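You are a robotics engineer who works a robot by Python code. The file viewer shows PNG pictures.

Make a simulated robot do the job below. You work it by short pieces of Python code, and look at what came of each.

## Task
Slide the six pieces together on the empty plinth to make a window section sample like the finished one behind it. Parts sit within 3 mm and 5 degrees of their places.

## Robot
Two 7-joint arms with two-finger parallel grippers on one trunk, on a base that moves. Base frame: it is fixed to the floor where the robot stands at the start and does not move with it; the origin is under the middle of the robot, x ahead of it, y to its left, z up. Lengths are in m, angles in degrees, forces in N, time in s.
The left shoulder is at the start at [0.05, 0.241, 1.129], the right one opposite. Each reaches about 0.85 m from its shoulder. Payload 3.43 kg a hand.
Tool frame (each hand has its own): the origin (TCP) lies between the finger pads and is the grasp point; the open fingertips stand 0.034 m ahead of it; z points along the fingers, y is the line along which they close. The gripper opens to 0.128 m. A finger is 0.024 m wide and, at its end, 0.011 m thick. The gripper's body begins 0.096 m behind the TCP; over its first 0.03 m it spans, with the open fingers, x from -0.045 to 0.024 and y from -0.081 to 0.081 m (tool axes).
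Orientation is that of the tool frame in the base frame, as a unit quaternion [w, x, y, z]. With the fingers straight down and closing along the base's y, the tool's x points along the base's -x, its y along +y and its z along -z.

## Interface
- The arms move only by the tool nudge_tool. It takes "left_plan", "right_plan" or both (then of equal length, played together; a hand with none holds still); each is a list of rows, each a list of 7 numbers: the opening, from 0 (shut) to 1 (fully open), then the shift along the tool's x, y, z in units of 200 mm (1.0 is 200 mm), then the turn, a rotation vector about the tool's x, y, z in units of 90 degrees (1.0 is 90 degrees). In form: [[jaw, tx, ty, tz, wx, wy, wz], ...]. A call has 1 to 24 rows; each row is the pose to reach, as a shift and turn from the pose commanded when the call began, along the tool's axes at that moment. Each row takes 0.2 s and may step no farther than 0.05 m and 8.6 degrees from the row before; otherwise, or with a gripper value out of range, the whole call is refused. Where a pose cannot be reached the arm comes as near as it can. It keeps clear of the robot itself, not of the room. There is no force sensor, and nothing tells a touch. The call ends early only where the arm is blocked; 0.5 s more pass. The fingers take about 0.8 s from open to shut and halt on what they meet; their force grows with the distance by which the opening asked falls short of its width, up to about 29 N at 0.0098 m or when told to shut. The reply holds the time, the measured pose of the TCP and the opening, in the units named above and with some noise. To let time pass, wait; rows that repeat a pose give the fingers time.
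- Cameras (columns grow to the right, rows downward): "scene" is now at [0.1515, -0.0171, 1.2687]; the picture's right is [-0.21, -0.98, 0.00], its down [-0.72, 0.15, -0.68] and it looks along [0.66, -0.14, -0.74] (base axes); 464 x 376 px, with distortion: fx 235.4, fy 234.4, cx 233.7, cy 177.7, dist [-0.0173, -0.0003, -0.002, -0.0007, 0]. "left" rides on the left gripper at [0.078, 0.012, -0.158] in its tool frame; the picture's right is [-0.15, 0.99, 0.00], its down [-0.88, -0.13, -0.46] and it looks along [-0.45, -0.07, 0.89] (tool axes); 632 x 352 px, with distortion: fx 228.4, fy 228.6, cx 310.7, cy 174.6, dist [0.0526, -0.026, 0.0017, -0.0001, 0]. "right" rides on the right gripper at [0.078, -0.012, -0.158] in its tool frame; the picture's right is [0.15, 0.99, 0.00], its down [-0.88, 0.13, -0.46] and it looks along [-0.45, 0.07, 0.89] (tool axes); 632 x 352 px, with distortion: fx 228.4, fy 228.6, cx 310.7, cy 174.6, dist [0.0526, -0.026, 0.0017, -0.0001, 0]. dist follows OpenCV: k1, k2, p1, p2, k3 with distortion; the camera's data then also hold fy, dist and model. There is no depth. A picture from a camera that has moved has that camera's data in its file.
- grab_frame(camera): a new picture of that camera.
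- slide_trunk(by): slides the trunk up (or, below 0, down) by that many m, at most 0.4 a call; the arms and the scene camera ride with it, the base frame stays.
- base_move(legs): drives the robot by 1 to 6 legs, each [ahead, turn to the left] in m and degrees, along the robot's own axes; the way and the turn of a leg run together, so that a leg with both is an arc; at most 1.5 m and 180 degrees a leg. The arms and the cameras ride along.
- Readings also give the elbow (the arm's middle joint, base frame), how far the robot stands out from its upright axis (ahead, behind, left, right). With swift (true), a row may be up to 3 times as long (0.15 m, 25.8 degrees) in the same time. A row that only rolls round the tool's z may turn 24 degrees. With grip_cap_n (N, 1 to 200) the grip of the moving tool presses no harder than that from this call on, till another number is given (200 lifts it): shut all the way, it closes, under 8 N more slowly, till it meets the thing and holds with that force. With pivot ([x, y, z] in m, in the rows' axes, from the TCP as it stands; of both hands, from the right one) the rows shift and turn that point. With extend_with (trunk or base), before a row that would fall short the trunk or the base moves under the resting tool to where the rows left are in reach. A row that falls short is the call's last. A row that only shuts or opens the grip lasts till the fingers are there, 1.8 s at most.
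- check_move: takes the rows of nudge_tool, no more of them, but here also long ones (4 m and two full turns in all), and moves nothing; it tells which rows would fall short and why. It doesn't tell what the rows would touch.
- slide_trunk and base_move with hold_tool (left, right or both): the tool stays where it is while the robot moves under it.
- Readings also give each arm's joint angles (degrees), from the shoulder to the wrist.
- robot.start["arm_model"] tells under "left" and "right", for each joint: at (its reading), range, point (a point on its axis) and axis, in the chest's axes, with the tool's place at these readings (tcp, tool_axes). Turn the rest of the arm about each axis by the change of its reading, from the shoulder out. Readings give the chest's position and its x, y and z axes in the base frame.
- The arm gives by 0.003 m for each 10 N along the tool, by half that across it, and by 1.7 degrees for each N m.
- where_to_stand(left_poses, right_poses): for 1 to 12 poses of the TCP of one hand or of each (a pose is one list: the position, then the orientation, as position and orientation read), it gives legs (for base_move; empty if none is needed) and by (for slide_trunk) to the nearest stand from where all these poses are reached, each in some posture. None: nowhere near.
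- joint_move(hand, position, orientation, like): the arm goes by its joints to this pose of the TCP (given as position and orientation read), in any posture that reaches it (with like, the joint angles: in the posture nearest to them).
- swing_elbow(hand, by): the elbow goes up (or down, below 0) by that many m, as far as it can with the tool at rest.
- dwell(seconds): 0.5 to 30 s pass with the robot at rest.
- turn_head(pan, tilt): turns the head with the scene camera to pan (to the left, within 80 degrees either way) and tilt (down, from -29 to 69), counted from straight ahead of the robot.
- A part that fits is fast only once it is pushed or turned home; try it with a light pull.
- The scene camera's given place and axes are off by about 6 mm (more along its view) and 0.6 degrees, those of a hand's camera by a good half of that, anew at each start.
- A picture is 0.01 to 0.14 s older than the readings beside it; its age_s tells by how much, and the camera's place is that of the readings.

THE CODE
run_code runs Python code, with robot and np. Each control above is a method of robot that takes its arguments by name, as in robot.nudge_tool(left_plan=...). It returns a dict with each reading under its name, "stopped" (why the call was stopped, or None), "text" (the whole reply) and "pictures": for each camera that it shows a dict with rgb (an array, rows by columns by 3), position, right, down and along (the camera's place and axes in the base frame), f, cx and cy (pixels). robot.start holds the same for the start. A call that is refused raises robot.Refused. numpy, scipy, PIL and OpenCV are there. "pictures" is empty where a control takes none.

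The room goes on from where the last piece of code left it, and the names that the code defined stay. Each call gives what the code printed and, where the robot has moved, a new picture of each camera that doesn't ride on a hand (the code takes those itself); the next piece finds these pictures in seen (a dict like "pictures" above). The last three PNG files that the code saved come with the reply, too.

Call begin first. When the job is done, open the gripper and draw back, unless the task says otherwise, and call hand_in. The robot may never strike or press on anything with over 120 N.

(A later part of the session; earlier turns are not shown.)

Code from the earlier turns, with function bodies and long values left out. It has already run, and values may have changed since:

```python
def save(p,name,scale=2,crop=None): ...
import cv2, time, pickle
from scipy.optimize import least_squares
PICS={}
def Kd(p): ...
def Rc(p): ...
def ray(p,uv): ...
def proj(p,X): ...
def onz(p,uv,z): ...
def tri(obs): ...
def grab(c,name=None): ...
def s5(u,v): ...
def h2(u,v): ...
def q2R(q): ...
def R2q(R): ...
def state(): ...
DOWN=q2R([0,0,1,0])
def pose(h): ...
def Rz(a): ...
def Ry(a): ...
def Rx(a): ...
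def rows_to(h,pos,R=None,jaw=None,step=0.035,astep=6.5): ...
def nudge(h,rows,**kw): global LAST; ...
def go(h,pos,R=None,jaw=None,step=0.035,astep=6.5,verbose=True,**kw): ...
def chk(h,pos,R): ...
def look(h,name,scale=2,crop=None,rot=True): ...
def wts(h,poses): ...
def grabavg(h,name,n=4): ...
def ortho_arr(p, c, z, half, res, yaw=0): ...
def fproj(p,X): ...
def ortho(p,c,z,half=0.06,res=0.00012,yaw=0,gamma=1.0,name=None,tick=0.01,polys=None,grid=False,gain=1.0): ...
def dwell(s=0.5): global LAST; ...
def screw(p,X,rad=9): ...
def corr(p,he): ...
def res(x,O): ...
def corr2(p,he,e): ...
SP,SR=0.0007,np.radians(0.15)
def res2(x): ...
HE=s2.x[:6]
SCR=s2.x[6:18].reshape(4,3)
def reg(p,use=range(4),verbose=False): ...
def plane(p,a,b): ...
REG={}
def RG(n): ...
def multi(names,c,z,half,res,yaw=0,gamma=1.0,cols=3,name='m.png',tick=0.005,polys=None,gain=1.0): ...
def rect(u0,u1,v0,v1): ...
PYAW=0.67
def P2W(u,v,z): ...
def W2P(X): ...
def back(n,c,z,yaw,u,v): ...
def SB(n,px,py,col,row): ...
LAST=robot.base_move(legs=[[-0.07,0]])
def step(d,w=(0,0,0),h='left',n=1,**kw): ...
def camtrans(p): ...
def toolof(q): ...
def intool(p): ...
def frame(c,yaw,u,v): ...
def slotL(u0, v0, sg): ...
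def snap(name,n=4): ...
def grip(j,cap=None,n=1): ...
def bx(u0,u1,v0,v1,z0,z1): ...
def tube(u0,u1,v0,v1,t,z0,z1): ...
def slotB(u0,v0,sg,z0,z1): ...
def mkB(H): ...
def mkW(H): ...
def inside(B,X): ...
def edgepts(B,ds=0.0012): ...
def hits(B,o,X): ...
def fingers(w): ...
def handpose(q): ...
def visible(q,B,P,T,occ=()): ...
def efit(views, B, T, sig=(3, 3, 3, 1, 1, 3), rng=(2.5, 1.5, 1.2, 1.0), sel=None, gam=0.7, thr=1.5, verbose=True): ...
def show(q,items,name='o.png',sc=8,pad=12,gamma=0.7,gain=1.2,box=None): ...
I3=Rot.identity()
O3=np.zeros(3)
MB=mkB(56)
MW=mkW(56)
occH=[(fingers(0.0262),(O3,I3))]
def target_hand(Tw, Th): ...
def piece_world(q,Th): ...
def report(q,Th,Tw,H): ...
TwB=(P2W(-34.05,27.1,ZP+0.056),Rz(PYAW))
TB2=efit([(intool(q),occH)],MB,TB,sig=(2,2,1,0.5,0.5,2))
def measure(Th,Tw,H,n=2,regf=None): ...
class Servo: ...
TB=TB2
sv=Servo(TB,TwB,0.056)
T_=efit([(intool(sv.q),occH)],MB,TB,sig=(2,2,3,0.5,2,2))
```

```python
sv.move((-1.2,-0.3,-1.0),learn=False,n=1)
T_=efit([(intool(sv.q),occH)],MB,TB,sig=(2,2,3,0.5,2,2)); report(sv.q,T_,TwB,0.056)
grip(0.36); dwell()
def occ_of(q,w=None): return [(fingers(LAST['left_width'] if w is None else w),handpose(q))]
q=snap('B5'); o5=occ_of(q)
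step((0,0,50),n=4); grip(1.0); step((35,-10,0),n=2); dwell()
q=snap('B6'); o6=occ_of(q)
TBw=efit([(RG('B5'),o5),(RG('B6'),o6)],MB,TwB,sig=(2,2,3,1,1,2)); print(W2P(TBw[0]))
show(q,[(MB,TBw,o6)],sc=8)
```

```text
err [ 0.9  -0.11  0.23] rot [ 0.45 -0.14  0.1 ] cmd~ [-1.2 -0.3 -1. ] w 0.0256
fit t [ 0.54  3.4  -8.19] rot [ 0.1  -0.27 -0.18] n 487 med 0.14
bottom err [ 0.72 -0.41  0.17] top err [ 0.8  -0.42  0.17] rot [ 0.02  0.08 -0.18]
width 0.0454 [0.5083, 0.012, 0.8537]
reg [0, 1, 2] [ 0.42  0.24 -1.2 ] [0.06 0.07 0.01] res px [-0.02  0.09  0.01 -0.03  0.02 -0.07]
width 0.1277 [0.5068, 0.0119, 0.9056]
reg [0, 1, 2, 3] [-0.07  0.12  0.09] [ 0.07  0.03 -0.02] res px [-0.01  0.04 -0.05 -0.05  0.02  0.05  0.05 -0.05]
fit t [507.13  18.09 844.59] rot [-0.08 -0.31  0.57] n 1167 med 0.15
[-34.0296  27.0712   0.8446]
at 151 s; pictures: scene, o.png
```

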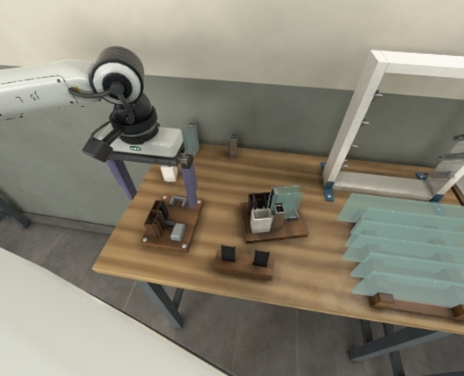

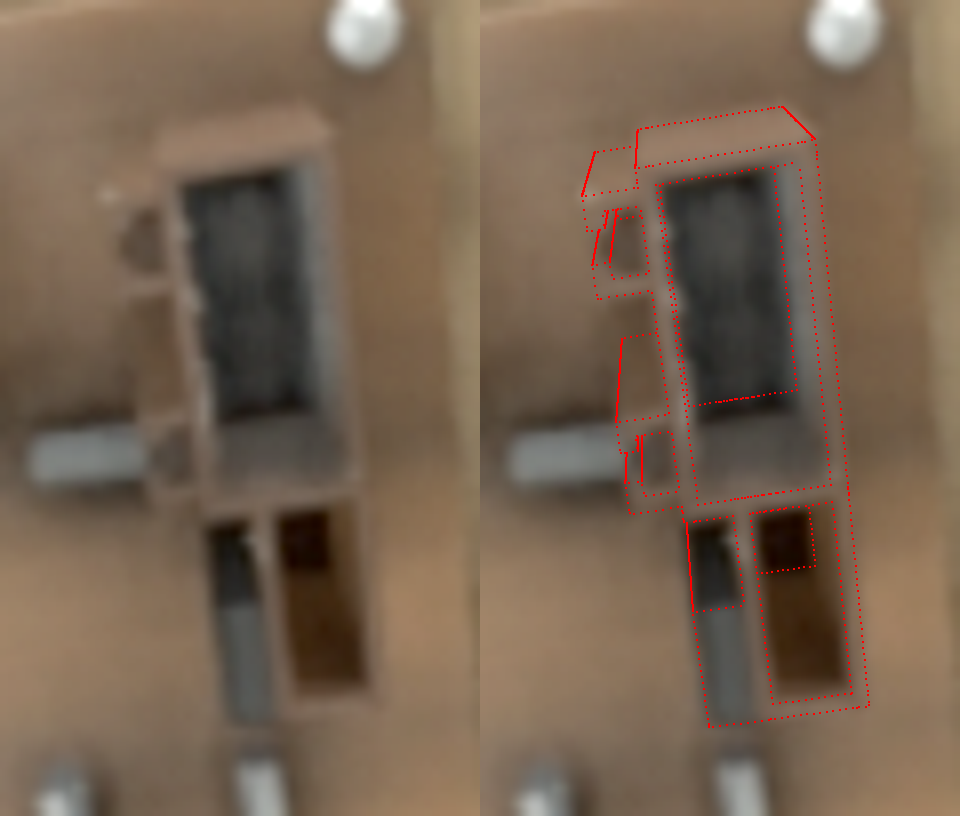

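```python
TWt=efit([(RG(n),[(fingers(0.128),handpose(RG(n)))] if n!='P2' else []) for n in ['P2','P1','C2','C6']],MW,(np.array([0.691,0.0517,0.831]),Rz(10.5)),sig=(2,2,2,0.2,0.2,2))
yw=TWt[1].as_euler('xyz',degrees=True)[2]
g=frame(TWt[0],yw,3.15,-0.8); RW=Rz(yw+90)*DOWN
r=go('left',[0.56,0.01,0.95],Rz(20)*DOWN,jaw=0.5)
r=go('left',[*g,0.93],RW,jaw=0.5); dwell()
q=snap('W0'); save(q,'a.png',2); T_=efit([(q,occ_of(q))],MW,TWt,sig=(2,2,1,0.2,0.2,2)); print(g,toolof(q)[0])
```

```text
fit t [690.96  52.09 831.91] rot [-0.04 -0.14 10.52] n 2103 med 0.18
left at [0.5594 0.0127 0.9517] err mm [-0.6  2.7  1.7] ang [-0.32 -0.17 -0.42] w 0.1073 t 151.6
left at [0.6933 0.0524 0.9286] err mm [-0.9  0.5 -1.4] ang [-0.19  0.31  0.35] w 0.0646 t 154.7
reg [0, 1, 2, 3] [-0.11  0.08 -0.48] [ 0.16 -0.03  0.16] res px [ 0.8  -2.37 -0.11  0.28 -0.33  0.07  0.07 -0.04]
fit t [690.64  52.33 831.81] rot [-0.19 -0.19 10.29] n 503 med 0.13
[0.6942 0.0519] [0.6928 0.0525 0.9295]
at 155 s; pictures: scene, a.png
```

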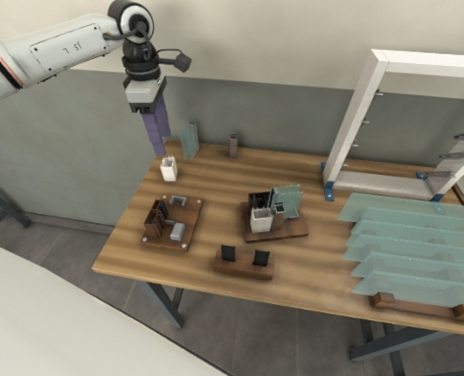

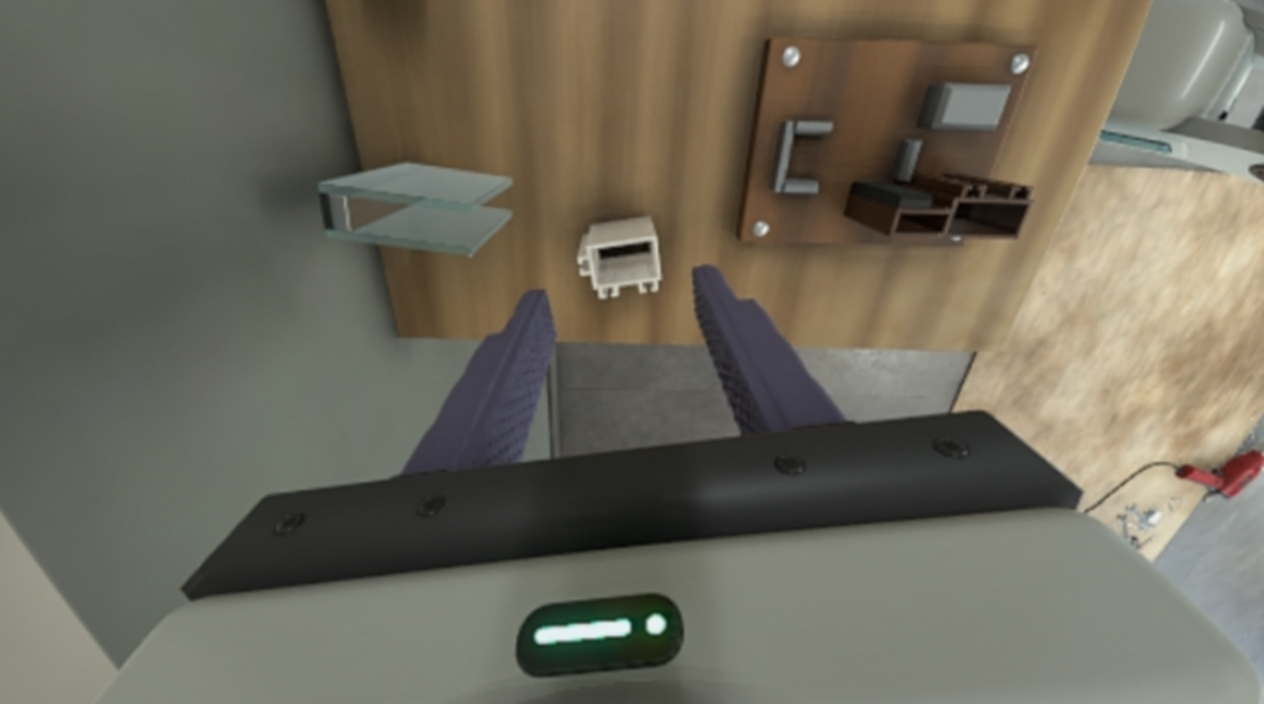

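```python
def screw2(p,X,rad=9):
    uv=screw(p,X,rad)
    if uv is None: return None,0
    u0,v0=int(round(uv[0])),int(round(uv[1]))
    w=p['rgb'][max(v0-rad,0):v0+rad+1,max(u0-rad,0):u0+rad+1].astype(float); s=w[...,2]-0.45*w[...,0]
    bg=np.median(s); m=s>bg+0.4*(s.max()-bg)
    n,lab=cv2.connectedComponents(m.astype(np.uint8)); k=lab[np.unravel_index(np.argmax(s),s.shape)]
    a=np.linspace(0,2*np.pi,24,endpoint=False); ring=fproj(p,X+0.0046*np.c_[np.cos(a),np.sin(a),0*a])
    return uv,(lab==k).sum()/cv2.contourArea(ring.astype(np.float32))
for n in ['C8','C5','B4','B5','B6','W0','P1']:
    print(n,[round(screw2(RG(n),SCR[j])[1],2) for j in range(4)])
r=go('left',[*g,0.838],RW,step=0.015)
grip(0,15); dwell(1.0); print(LAST['left_width'])
step((0,0,15),n=3); dwell()
q=snap('W1'); print(toolof(q)[0],LAST['left_width'])
occH=[(fingers(0.0463),(O3,I3))]
TW=efit([(intool(q),occH)],MW,(np.array([-0.0008,0.00315,-0.006]),Rz(-90)),sig=(2,2,2,0.5,0.5,2))
show(intool(q),[(MW,TW,occH)],sc=8)
```

```text
C8 [np.float64(0.73), np.float64(0.78), np.float64(0.94), np.float64(0.87)]
C5 [np.float64(0.87), np.float64(0.85), np.float64(0.95), np.float64(0.85)]
B4 [np.float64(0.8), np.float64(0.82), 0, 0]
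B5 [np.float64(0.88), np.float64(0.76), np.float64(0.93), 0]
B6 [np.float64(0.79), np.float64(0.85), np.float64(0.94), np.float64(0.9)]
W0 [np.float64(0.24), np.float64(0.87), np.float64(0.86), np.float64(0.86)]
P1 [np.float64(0.87), 0, np.float64(0.92), 0]
left at [0.6939 0.0512 0.8394] err mm [-0.3 -0.7  1.4] ang [ 0.18 -0.15 -0.22] w 0.0646 t 156.9
width 0.0458 [0.6939, 0.0511, 0.8395]
0.0458
reg [1, 2, 3] [ 0.12  0.5  -0.51] [ 0.01 -0.24  0.01] res px [-0.04 -0.09 -0.13  0.02  0.15  0.08]
[0.694  0.0529 0.8536] 0.0458
fit t [ 0.96  3.5  -8.1 ] rot [ -0.12  -0.17 -90.39] n 399 med 0.14
at 161 s; pictures: scene, o.png
```

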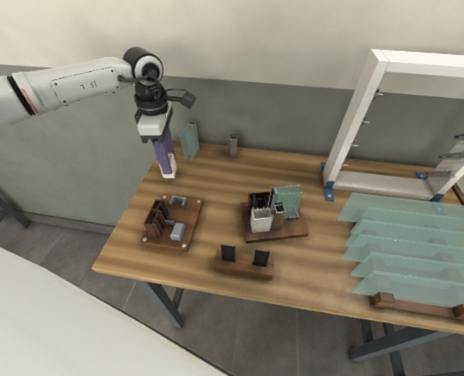

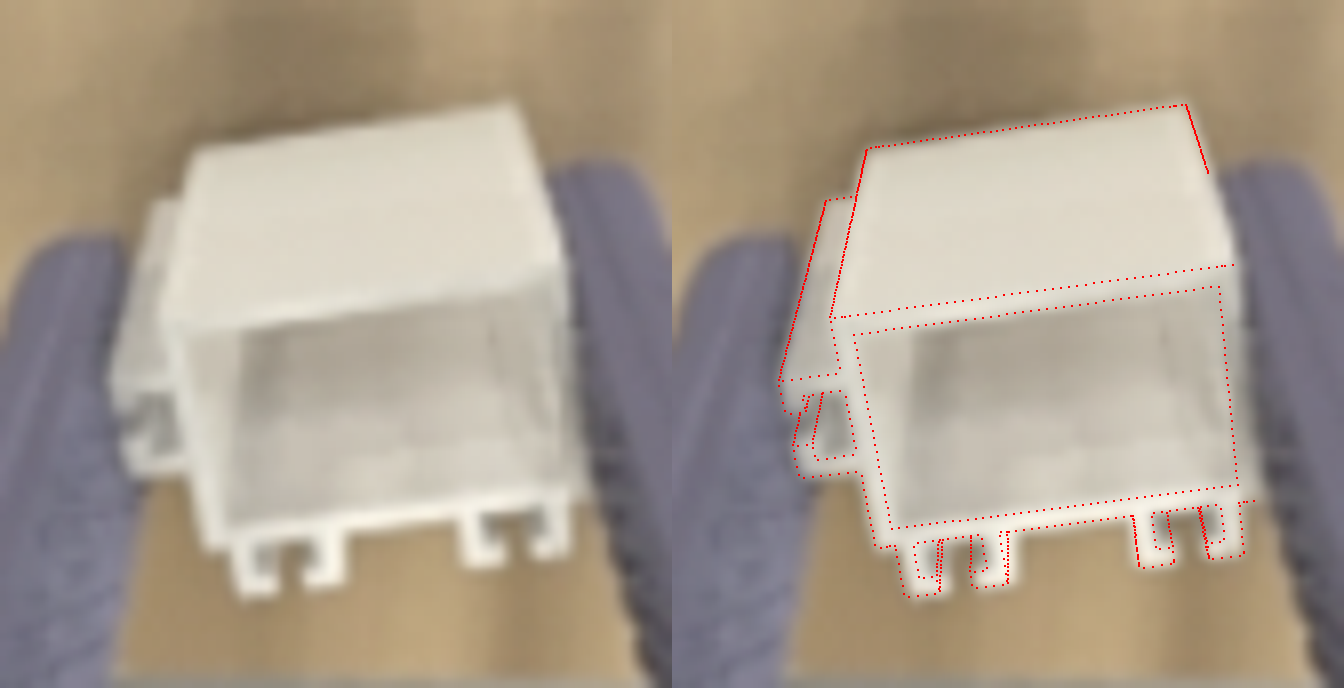

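```python
def reg(p,use=range(4),verbose=False):
    q0=corr(p,HE); O=[]
    for j in use:
        uv,a=screw2(q0,SCR[j])
        if uv is not None and 0.66<a<1.15 and np.linalg.norm(uv-fproj(q0,SCR[j])[0])<4: O.append((j,uv))
    if not O: 
        print('no screws'); return q0
    f=lambda e: np.concatenate([(fproj(corr2(p,HE,e),SCR[j])[0]-uv)/0.12 for j,uv in O]+[e[:3]/SP,e[3:]/SR])
    s=least_squares(f,np.zeros(6),loss='soft_l1',f_scale=2)
    if verbose or len(O)<2: print('reg',[j for j,_ in O],np.round(s.x[:3]*1000,2),np.round(np.degrees(s.x[3:]),2),'res px',np.round(s.fun[:-6]*0.12,2))
    return corr2(p,HE,s.x)
ZP=0.789
TwW=(P2W(-34.05,-24.05,ZP+0.056),Rz(PYAW))
r=go('left',[*g,0.94],RW,step=0.025)
P,R=target_hand(TwW,TW); print(P)
c=chk('left',P,R)
r=go('left',P+[0,0,0.085],R)
r=go('left',P+[0,0,0.03],R,step=0.02); dwell()
q=snap('W2'); report(q,TW,TwW,0.056); save(q,'a.png',2)
T_=efit([(intool(q),occH)],MW,TW,sig=(2,2,1,0.5,0.5,2)); print(LAST['left_joint angles'],LAST['left_width'])
```

```text
left at [0.6951 0.0505 0.9402] err mm [ 0.9 -1.4  0.2] ang [ 0.18 -0.15 -0.22] w 0.0458 t 162.4
[ 0.5112 -0.0339  0.8531]
every row is in reach
left at [ 0.5096 -0.0313  0.9385] err mm [-1.6  2.6  0.4] ang [0.12 0.07 0.24] w 0.0458 t 164.1
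left at [ 0.5116 -0.0353  0.8844] err mm [ 0.4 -1.4  1.3] ang [-0.29  0.31 -0.25] w 0.0458 t 165.1
reg [1, 3] [ 0.53  0.11 -0.71] [-0.01 -0.06 -0.02] res px [-0.06  0.01  0.04 -0.01]
bottom err [-0.6  -0.68 30.29] top err [-0.47 -0.39 30.29] rot [-0.3   0.13 -0.28]
fit t [ 0.85  3.49 -7.76] rot [ -0.24  -0.25 -90.47] n 392 med 0.19
[80.9, 67.1, -82.7, 129.0, -92.9, 91.3, -12.5] 0.0458
at 166 s; pictures: scene, a.png
```

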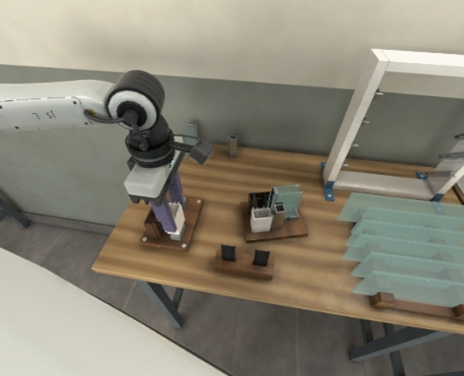

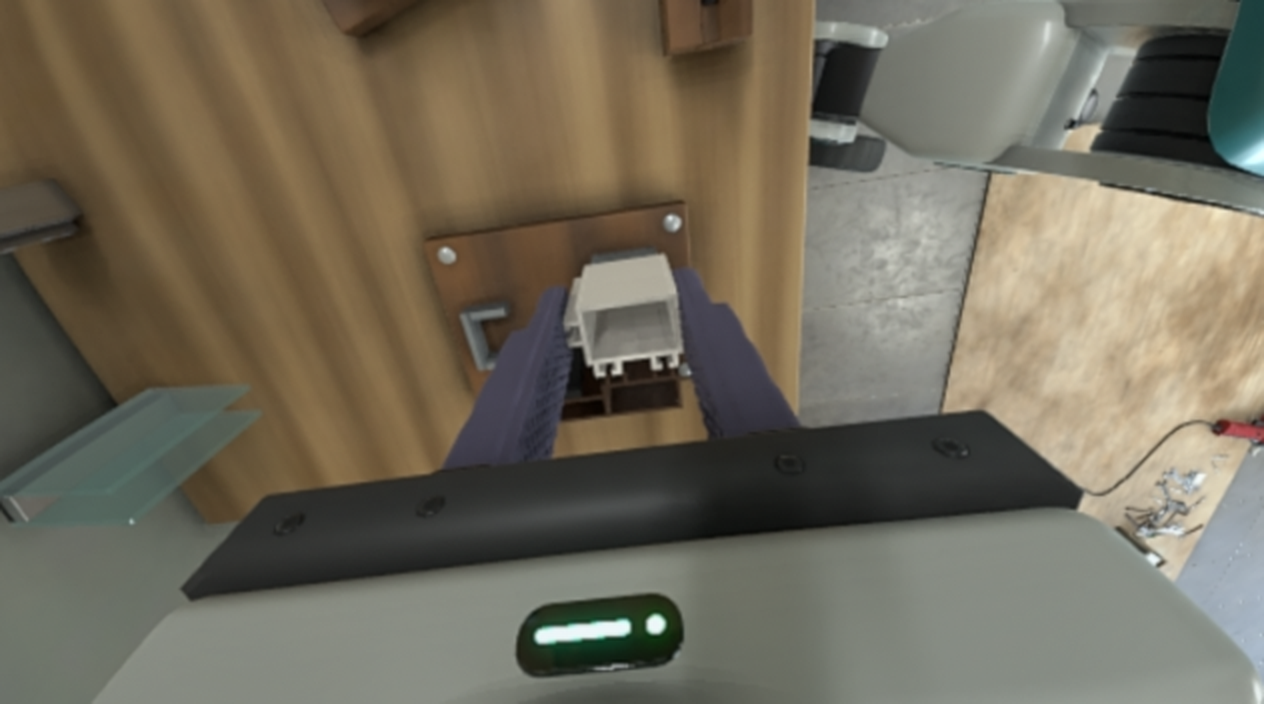

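```python
sv=Servo(TW,TwW,0.056); sv.move((0,0,25),w=(0.25,-0.1,0.25)); sv.move((0,0,23)); sv.settle(22,0.7)
sv.move((0,0,12),learn=False,n=3)
T_=efit([(intool(sv.q),occH)],MW,TW,sig=(2,2,3,0.5,2,2)); report(sv.q,T_,TwW,0.056)
sv.move((0,0,6),learn=False,n=2)
T_=efit([(intool(sv.q),occH)],MW,TW,sig=(2,2,3,0.5,2,2)); report(sv.q,T_,TwW,0.056)
save(sv.q,'a.png',4,(200,70,420,230))
```

```text
err [-0.59 -0.68 30.29] rot [-0.3   0.13 -0.28] cmd~ [-0.59 -0.68 30.29] w 0.0458
  err [ 0.33 -0.22 25.72] rot [ 0.22 -0.08  0.18] cmd~ [ 0.16 -0.11 25.36] w 0.0458
  err [ 0.47 -0.13 22.58] rot [ 0.05 -0.05  0.18] cmd~ [ 0.16 -0.04 22.86] w 0.0458
  err [ 0.55 -0.1  20.99] rot [ 0.13 -0.27  0.12] cmd~ [ 0.14 -0.03 21.75] w 0.0458
  err [ 0.47 -0.08 20.92] rot [ 0.13 -0.25  0.13] cmd~ [ 0.09 -0.02 22.34] w 0.0458
  err [ 0.37  0.4  11.67] rot [0.2  0.19 0.12] cmd~ [-0.  0. 12.] w 0.0458
fit t [ 0.54  3.6  -7.16] rot [ -0.13  -0.23 -90.3 ] n 395 med 0.17
bottom err [ 0.34 -0.03 12.61] top err [ 0.47 -0.22 12.61] rot [0.2  0.13 0.21]
  err [0.19 0.25 6.14] rot [0.35 0.34 0.07] cmd~ [0. 0. 6.] w 0.0458
fit t [ 0.87  3.51 -7.64] rot [ -0.24  -0.22 -90.59] n 394 med 0.2
bottom err [0.23 0.04 6.6 ] top err [ 0.51 -0.19  6.6 ] rot [ 0.24  0.29 -0.12]
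at 172 s; pictures: scene, a.png
```

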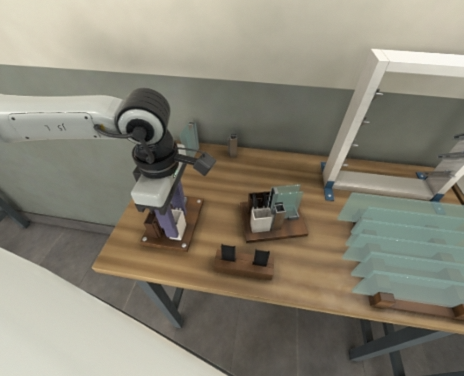

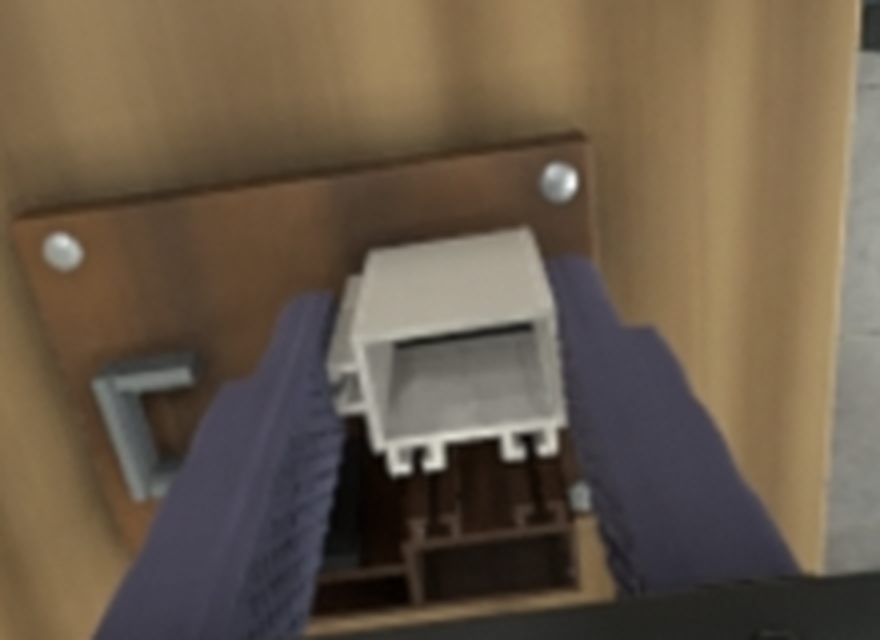

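```python
sv.move((0,0,-0.7),learn=False,n=2)
T_=efit([(intool(sv.q),occH)],MW,TW,sig=(2,2,3,0.5,2,2)); report(sv.q,T_,TwW,0.056)
grip(0.55); dwell()
q=snap('W3'); o3=occ_of(q)
step((0,0,50),n=4); grip(1.0)
r=go('left',P2W(-34,65,0.90),Rz(90.67)*DOWN); dwell()
q=snap('W4'); o4=occ_of(q)
r=go('left',P2W(-34,65,0.905),Rz(45)*DOWN)
r=go('left',P2W(25,-8,0.905),Rz(PYAW)*DOWN)
r=go('left',P2W(30,-8,0.84),Rz(PYAW)*DOWN,step=0.02); dwell()
q=snap('W5',8); o5=occ_of(q)
TWw=efit([(RG('W3'),o3),(RG('W4'),o4+[(MB,TBw)]),(RG('W5'),o5+[(MB,TBw)])],MW,TwW,sig=(2,2,3,1,1,2)); print(W2P(TWw[0]))
TBw=efit([(RG('W3'),o3+[(MW,TWw)]),(RG('W4'),o4+[(MW,TWw)]),(RG('W5'),o5+[(MW,TWw)])],MB,TBw,sig=(2,2,3,1,1,2)); print(W2P(TBw[0]))
ortho(q,P2W(-25,0,0),0.845,(0.04,0.045),0.00007,yaw=PYAW,gamma=0.7,gain=1.1,name='o.png',tick=0.005)
```

```text
err [ 0.49  0.53 -0.44] rot [ 0.3   0.33 -0.01] cmd~ [ 0.   0.  -0.7] w 0.0458
fit t [ 0.89  3.53 -7.58] rot [ -0.24  -0.27 -90.59] n 392 med 0.2
bottom err [0.56 0.35 0.08] top err [0.79 0.17 0.08] rot [ 0.18  0.24 -0.21]
width 0.0703 [0.5132, -0.036, 0.8531]
reg [0, 1, 3] [ 0.64  0.17 -0.86] [-0.   -0.03 -0.19] res px [-0.02  0.01 -0.03  0.03  0.03 -0.04]
width 0.1278 [0.5121, -0.0361, 0.9025]
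left at [0.5073 0.0566 0.8999] err mm [ 0.6  0.6 -0.1] ang [-0.24  0.24  0.3 ] w 0.1278 t 178.1
reg [0, 2, 3] [ 1.09  0.35 -0.57] [ 0.02 -0.16 -0.06] res px [-0.12  0.04  0.11  0.01 -0.02 -0.04]
left at [0.5075 0.0565 0.9064] err mm [0.8 0.5 1.4] ang [-0.27 -0.24 -0.33] w 0.1278 t 180.5
left at [ 0.5665 -0.0172  0.9043] err mm [-0.1 -0.9 -0.7] ang [0.34 0.12 0.02] w 0.1278 t 182.3
left at [ 0.5708 -0.0144  0.839 ] err mm [-0.8  1.8 -1. ] ang [-0.12  0.11  0.25] w 0.1278 t 183.6
reg [0, 1, 2, 3] [ 0.12  0.5  -0.81] [ 0.05  0.03 -0.02] res px [-0.03  0.16 -0.06 -0.1   0.1  -0.03  0.04 -0.04]
fit t [507.56 -32.97 845.82] rot [-0.09 -0.38  1.02] n 1868 med 0.17
[-34.1903 -23.9834   0.8458]
fit t [506.5   18.13 845.14] rot [-0.09 -0.88  0.18] n 1900 med 0.18
[-34.6569  27.1203   0.8451]
at 184 s; pictures: scene, o.png
```

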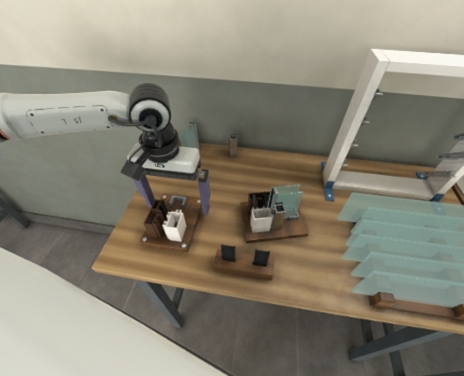

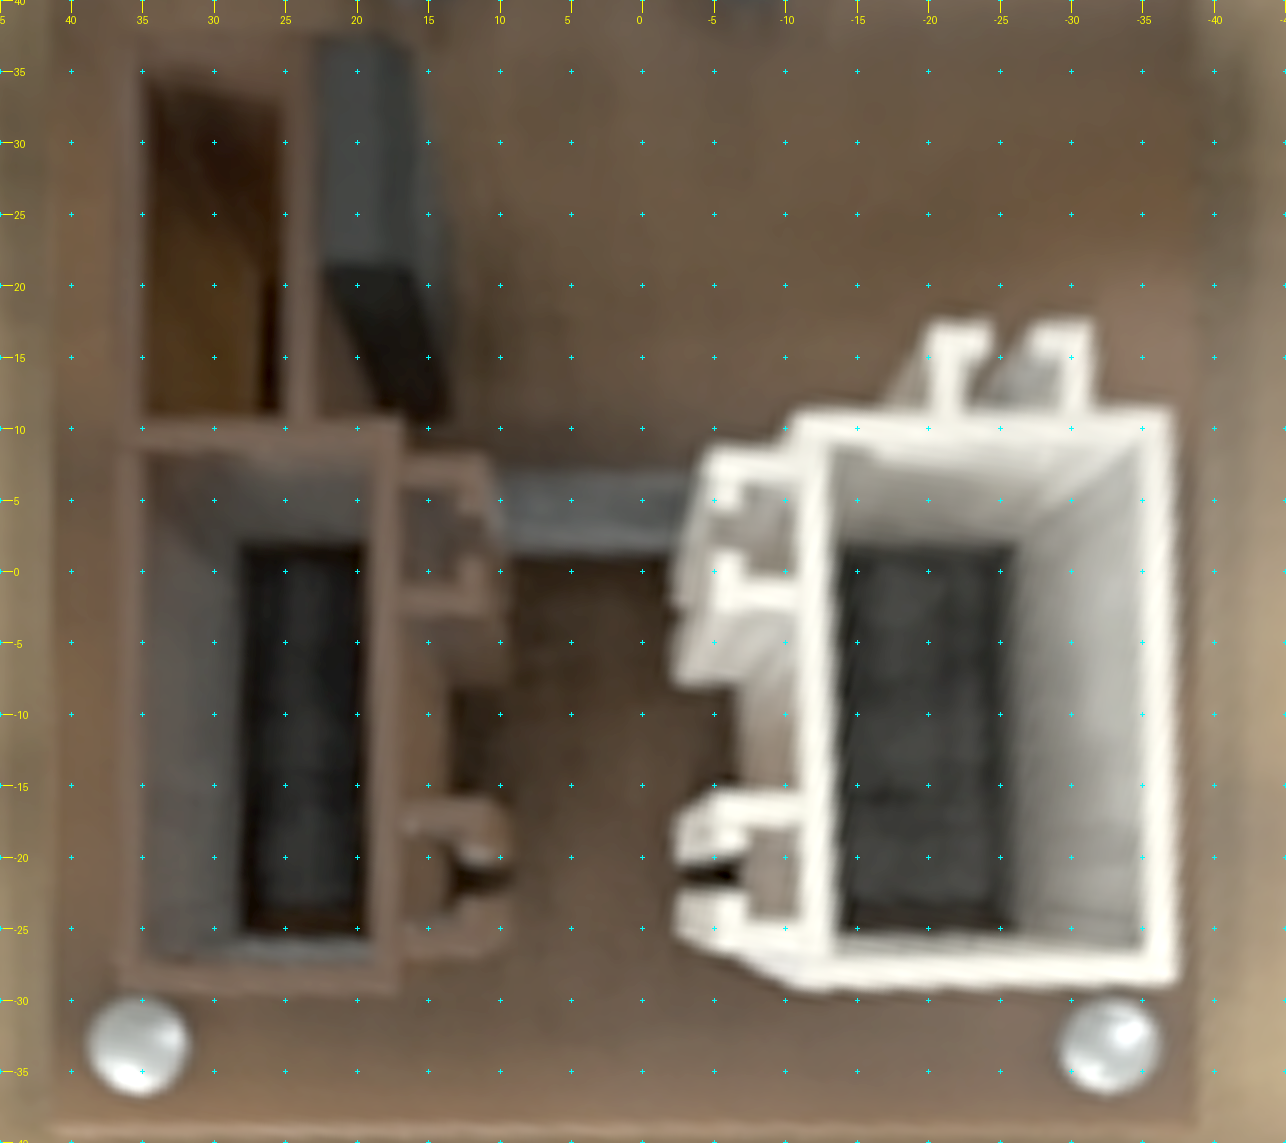

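```python
r=go('left',P2W(30,-8,0.94),DOWN,step=0.025)
for P,R in [([0.45,-0.10,0.87],Rz(90)*DOWN),([0.45,-0.16,0.88],DOWN),([0.45,-0.22,0.88],DOWN),([0.50,-0.19,0.93],DOWN)]: chk('left',P,R)
r=go('left',[0.50,-0.12,0.94],DOWN,jaw=0.0); dwell()
q=snap('T0',6)
r=go('left',[0.46,-0.10,0.94],Rz(90)*DOWN)
r=go('left',[0.46,-0.105,0.86],Rz(90)*DOWN,step=0.02); dwell()
q=snap('T1',8); save(q,'a.png',2)
multi(['T1','T0','L7','C8','W5','B4'],(0.45,-0.19),0.865,(0.025,0.06),0.00017,cols=2,gamma=0.6,tick=0.01)
```

```text
left at [ 0.5722 -0.0171  0.9407] err mm [ 0.6 -0.9  0.7] ang [-0.23 -0.11 -0.11] w 0.1278 t 185.6
every row is in reach
every row is in reach
every row is in reach
every row is in reach
left at [ 0.4995 -0.1175  0.937 ] err mm [-0.5  2.5 -3. ] ang [ 0.34  0.   -0.11] w 0.0979 t 187.2
reg [0, 1, 2, 3] [-0.09  0.14 -0.27] [-0.03 -0.03 -0.04] res px [-0.08  0.05  0.07 -0.09  0.04 -0.02 -0.02  0.05]
left at [ 0.4622 -0.1024  0.9421] err mm [ 2.2 -2.4  2.1] ang [-0.08 -0.24  0.32] w 0.0001 t 191.5
left at [ 0.4583 -0.1054  0.8589] err mm [-1.7 -0.4 -1.1] ang [-0.08  0.4   0.08] w 0.0001 t 192.8
reg [3] [ 0.17 -0.18  0.02] [-0.03 -0.03 -0.04] res px [-0.01 -0.  ]
at 193 s; pictures: scene, a.png, m.png
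```

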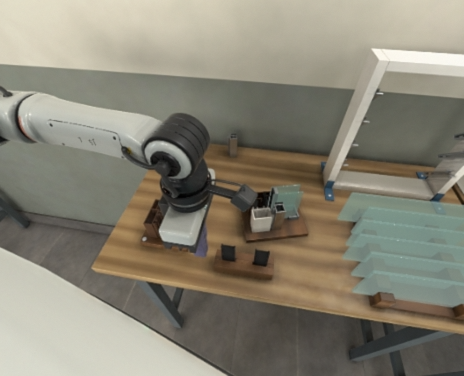

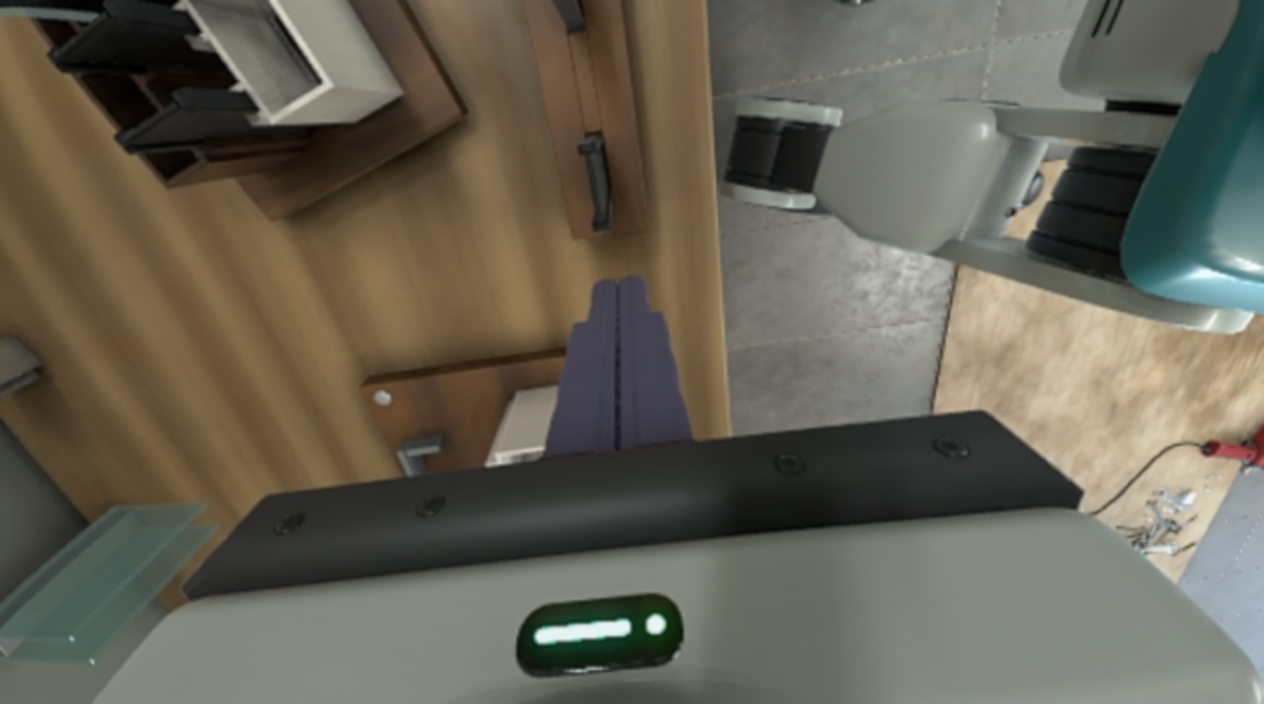

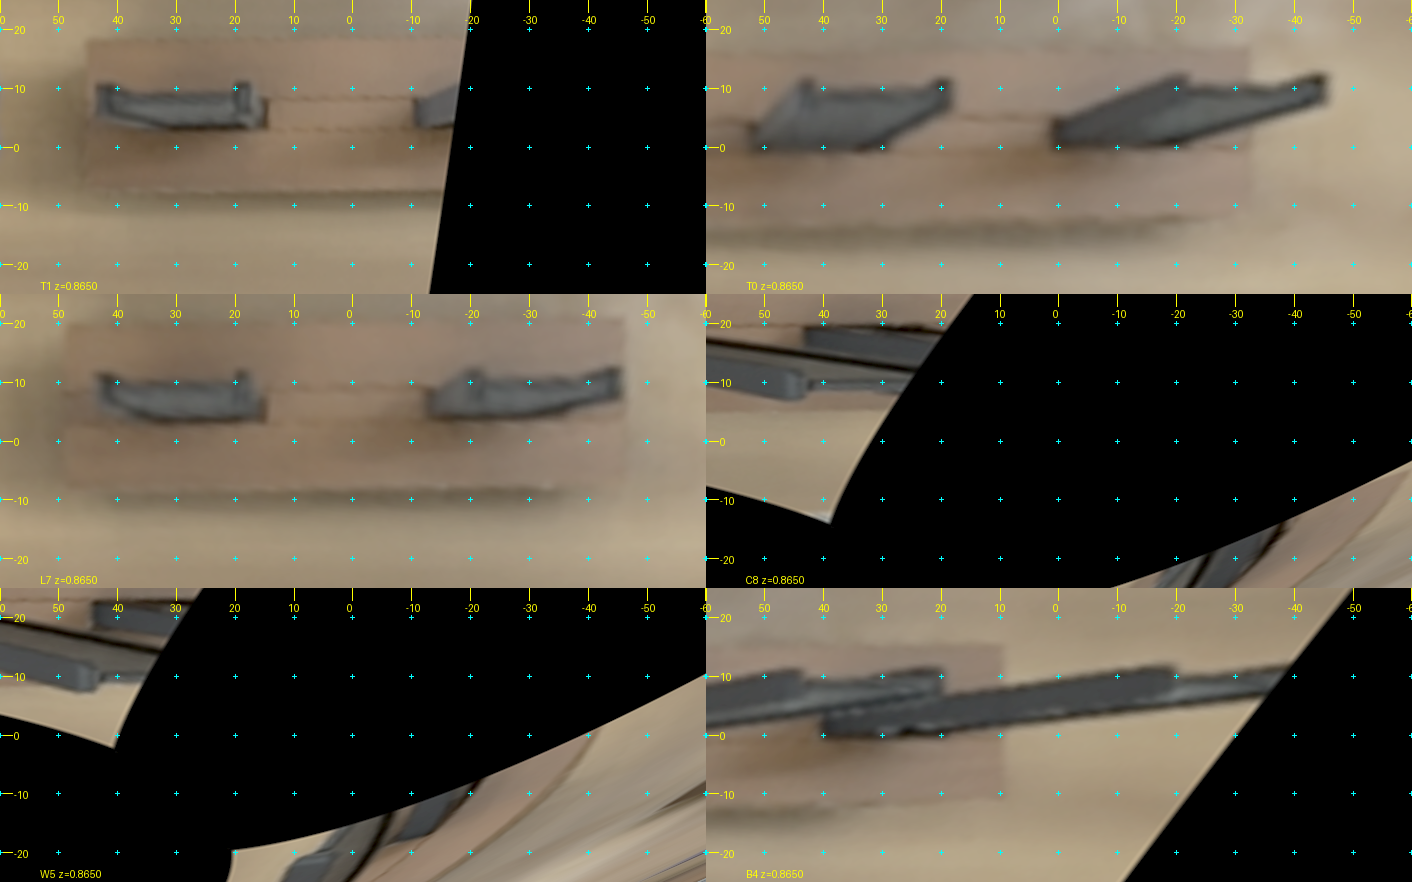

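```python
def mkS(H,L=13.3,hw=3.0,ht=2.6,tp=0): return np.array([bx(-1.1,1.1,-L,L,-H,0),bx(-hw,hw,L-ht,L,-H+tp,-tp),bx(-hw,hw,-L+ht,-L,-H+tp,-tp)])/1000
MS=mkS(83)
vs=['T1','T0','L7','P4','P3','C1','C8','W5','C2']
V=[(RG(n),[(fingers(0.128 if n[0] in 'CW' else 0.0),handpose(RG(n)))]) for n in vs]
sel=lambda P,D:P[:,2]>-55
TS1=efit(V,MS,(np.array([0.459,-0.1595,0.864]),Rz(0.7)),sig=(2,2,3,1,1,2),sel=sel)
TS2=efit(V,MS,(np.array([0.4595,-0.2225,0.864]),Rz(0.7)),sig=(2,2,3,1,1,2),sel=sel)
show(RG('P4'),[(MS,TS1,()),(MS,TS2,())],name='a.png',sc=6,gamma=0.5)
show(RG('T1'),[(MS,TS1,())],name='b.png',sc=12,gamma=0.5)
save(dict(rgb=(255*(PICS['T1']['rgb']/255.)**0.5).astype(np.uint8)),'c.png',9,(15,0,165,100))
```

```text
fit t [ 459.1  -159.31  863.65] rot [-0.48  0.11 -0.39] n 1886 med 0.22
fit t [ 459.95 -223.35  863.52] rot [-0.46  0.27  0.3 ] n 1367 med 0.21
at 193 s; pictures: a.png, b.png, c.png
```

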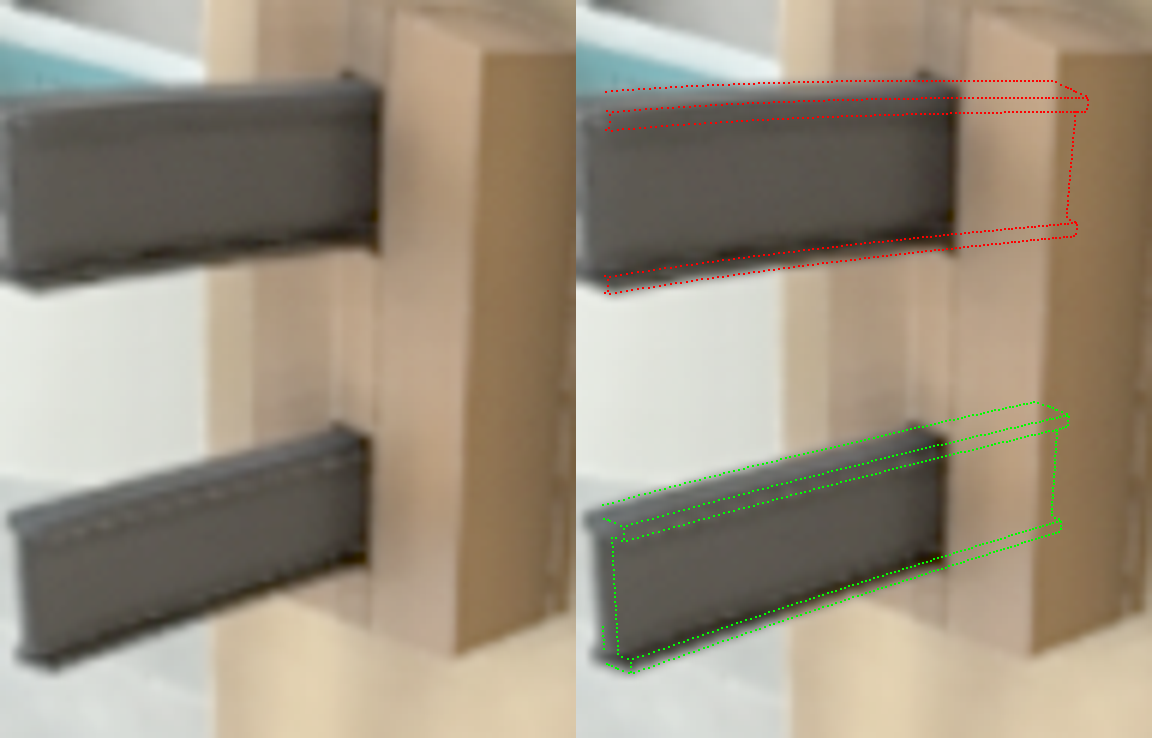

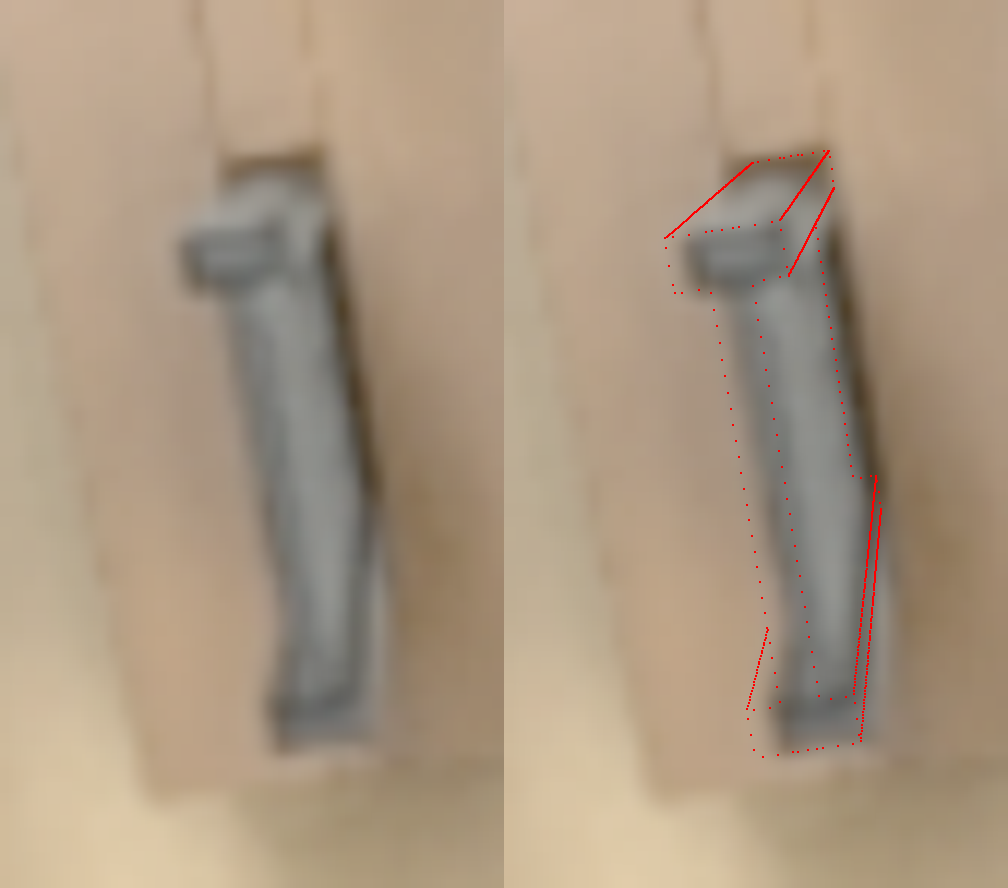

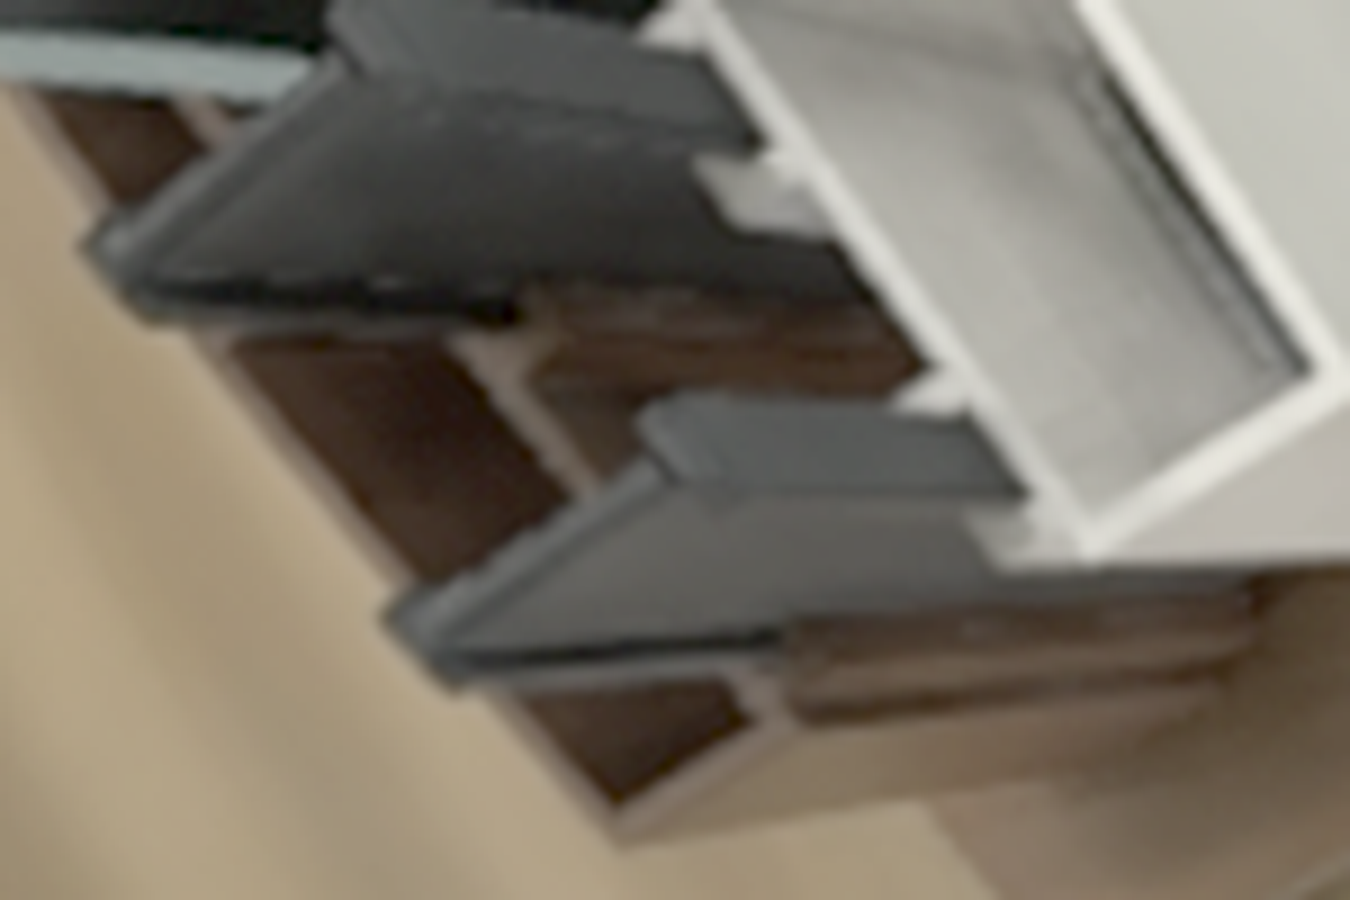

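```python
MS=mkS(83,hw=2.85)
r=go('left',[0.46,-0.105,0.95],Rz(90)*DOWN,step=0.025)
g=np.array([0.459,-0.1593])
r=go('left',[*g,0.945],DOWN,jaw=0.33)
r=go('left',[*g,0.915],DOWN,jaw=0.33); dwell()
q=snap('T2',6); save(q,'a.png',2); print(toolof(q)[0],LAST['left_width'],LAST['left_joint angles'])
V2=V+[(q,occ_of(q))]
T_=efit([(q,occ_of(q))],MS,TS1,sig=(2,2,0.1,0.1,0.1,0.3),sel=sel)
show(q,[(MS,T_,occ_of(q))],name='b.png',sc=12,gamma=0.5)
```

```text
left at [ 0.4588 -0.1054  0.9503] err mm [-1.2 -0.4  0.3] ang [ 0.41 -0.24  0.  ] w 0.0001 t 194.6
left at [ 0.4577 -0.1604  0.9461] err mm [-1.3 -1.1  1.1] ang [-0.11  0.   -0.11] w 0.0424 t 197.9
left at [ 0.4607 -0.1565  0.9156] err mm [1.7 2.8 0.6] ang [-0.11  0.11 -0.11] w 0.0424 t 198.6
reg [0, 1, 2] [-0.06  0.87 -1.04] [-0.02  0.13  0.02] res px [-0.08  0.02  0.13 -0.02 -0.01 -0.03]
[ 0.4606 -0.1557  0.9157] 0.0424 [86.3, 41.3, -80.7, 128.9, -87.9, 96.9, -77.5]
fit t [ 459.09 -159.33  863.64] rot [-0.46  0.11 -0.35] n 161 med 0.06
at 199 s; pictures: scene, a.png, b.png
```

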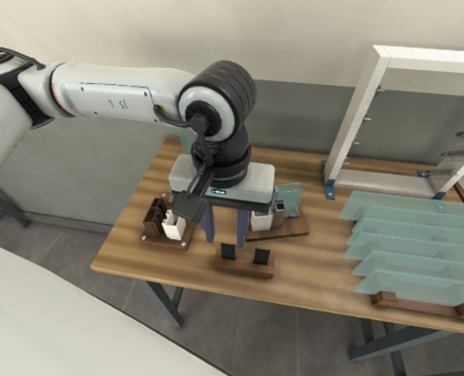

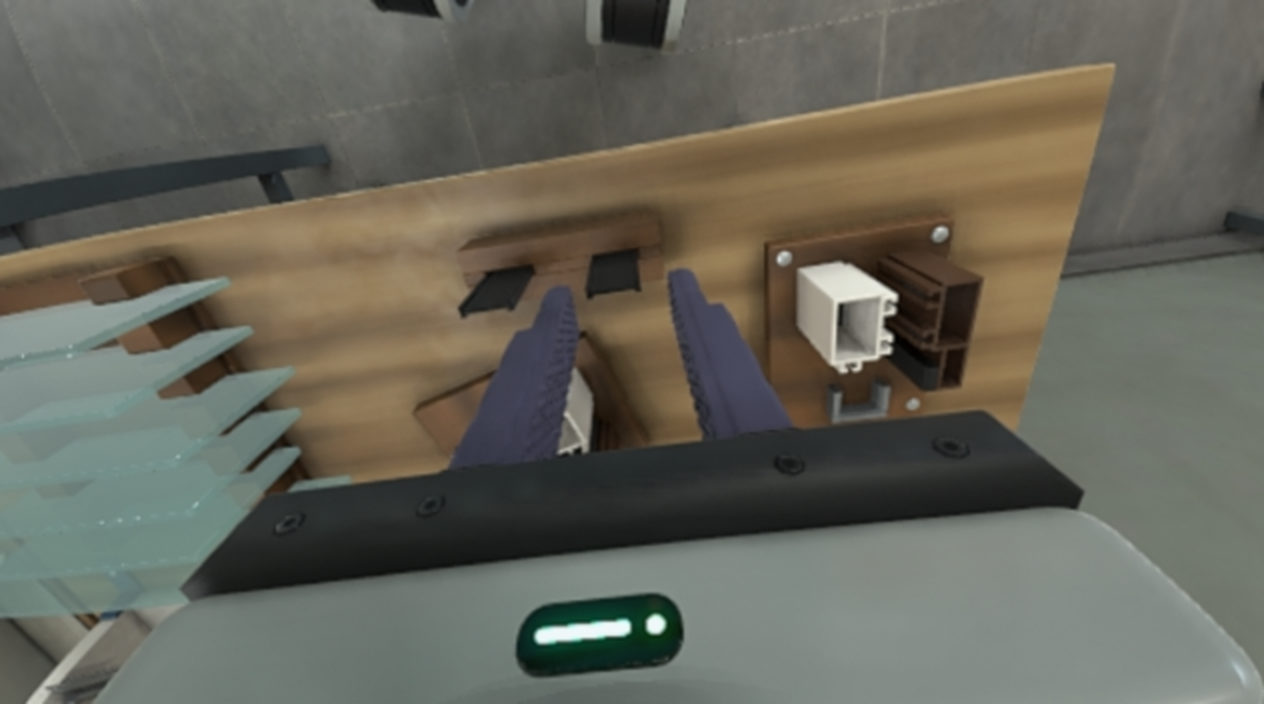

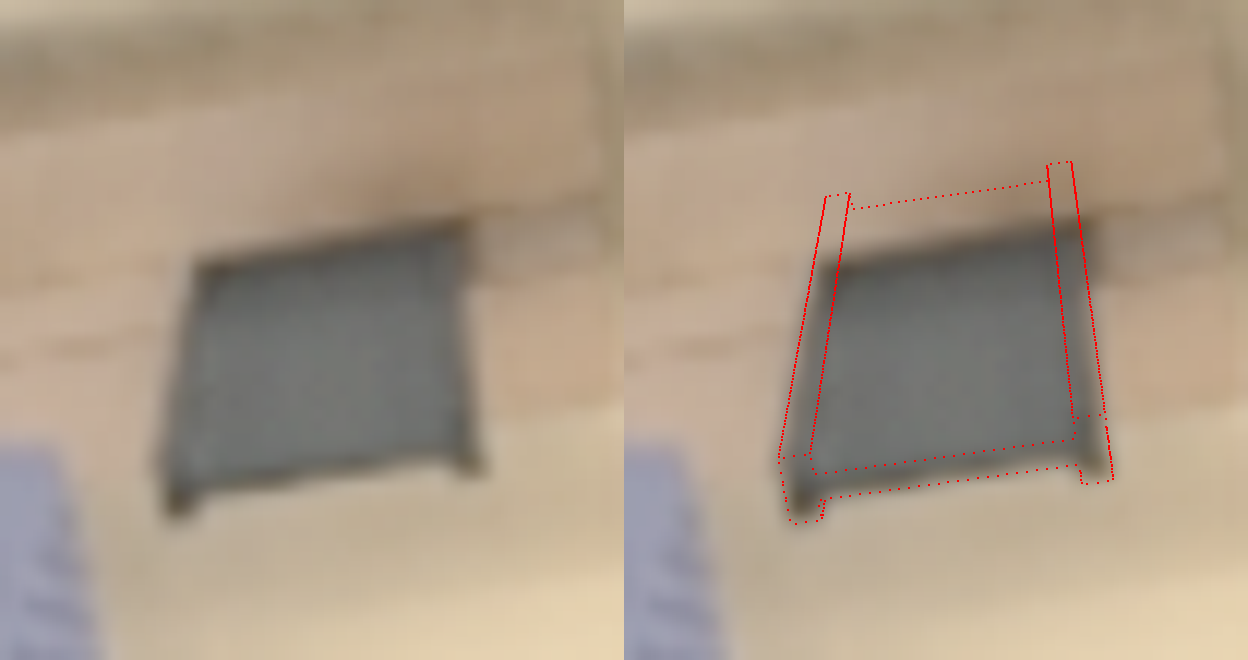

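```python
TID=(O3,I3)
Tg=(np.array([0.4591,-0.1593,0.879]),Rz(0))
sv=Servo(TID,Tg,0.0); sv.move((0,0,25)); sv.move((0,0,10),n=2); sv.settle(0,0.6)
save(sv.q,'a.png',4,(200,70,420,230))
```

```text
err [ 1.51  3.59 36.77] rot [-0.2   0.12 -0.02] cmd~ [ 1.51  3.59 36.77] w 0.0424
  err [ 0.62 -0.86 23.86] rot [-0.1  -0.01  0.  ] cmd~ [ 0.31 -0.43 24.43] w 0.0424
  err [ 0.   -0.48  9.37] rot [-0.2   0.06  0.01] cmd~ [ 0.   -0.16  9.79] w 0.0424
  err [-1.09 -0.79 -0.71] rot [-0.14 -0.08  0.01] cmd~ [-0.27 -0.2  -0.18] w 0.0424
  err [-0.78 -0.68  0.46] rot [-0.16  0.09  0.03] cmd~ [-0.16 -0.14  0.65] w 0.0424
  err [-0.8  -0.39 -0.77] rot [-0.24  0.05  0.02] cmd~ [-0.13 -0.06 -0.13] w 0.0424
  err [ 0.15 -0.32 -0.11] rot [-0.12 -0.01  0.02] cmd~ [-0.02 -0.22  0.38] w 0.0424
at 205 s; pictures: scene, a.png
```

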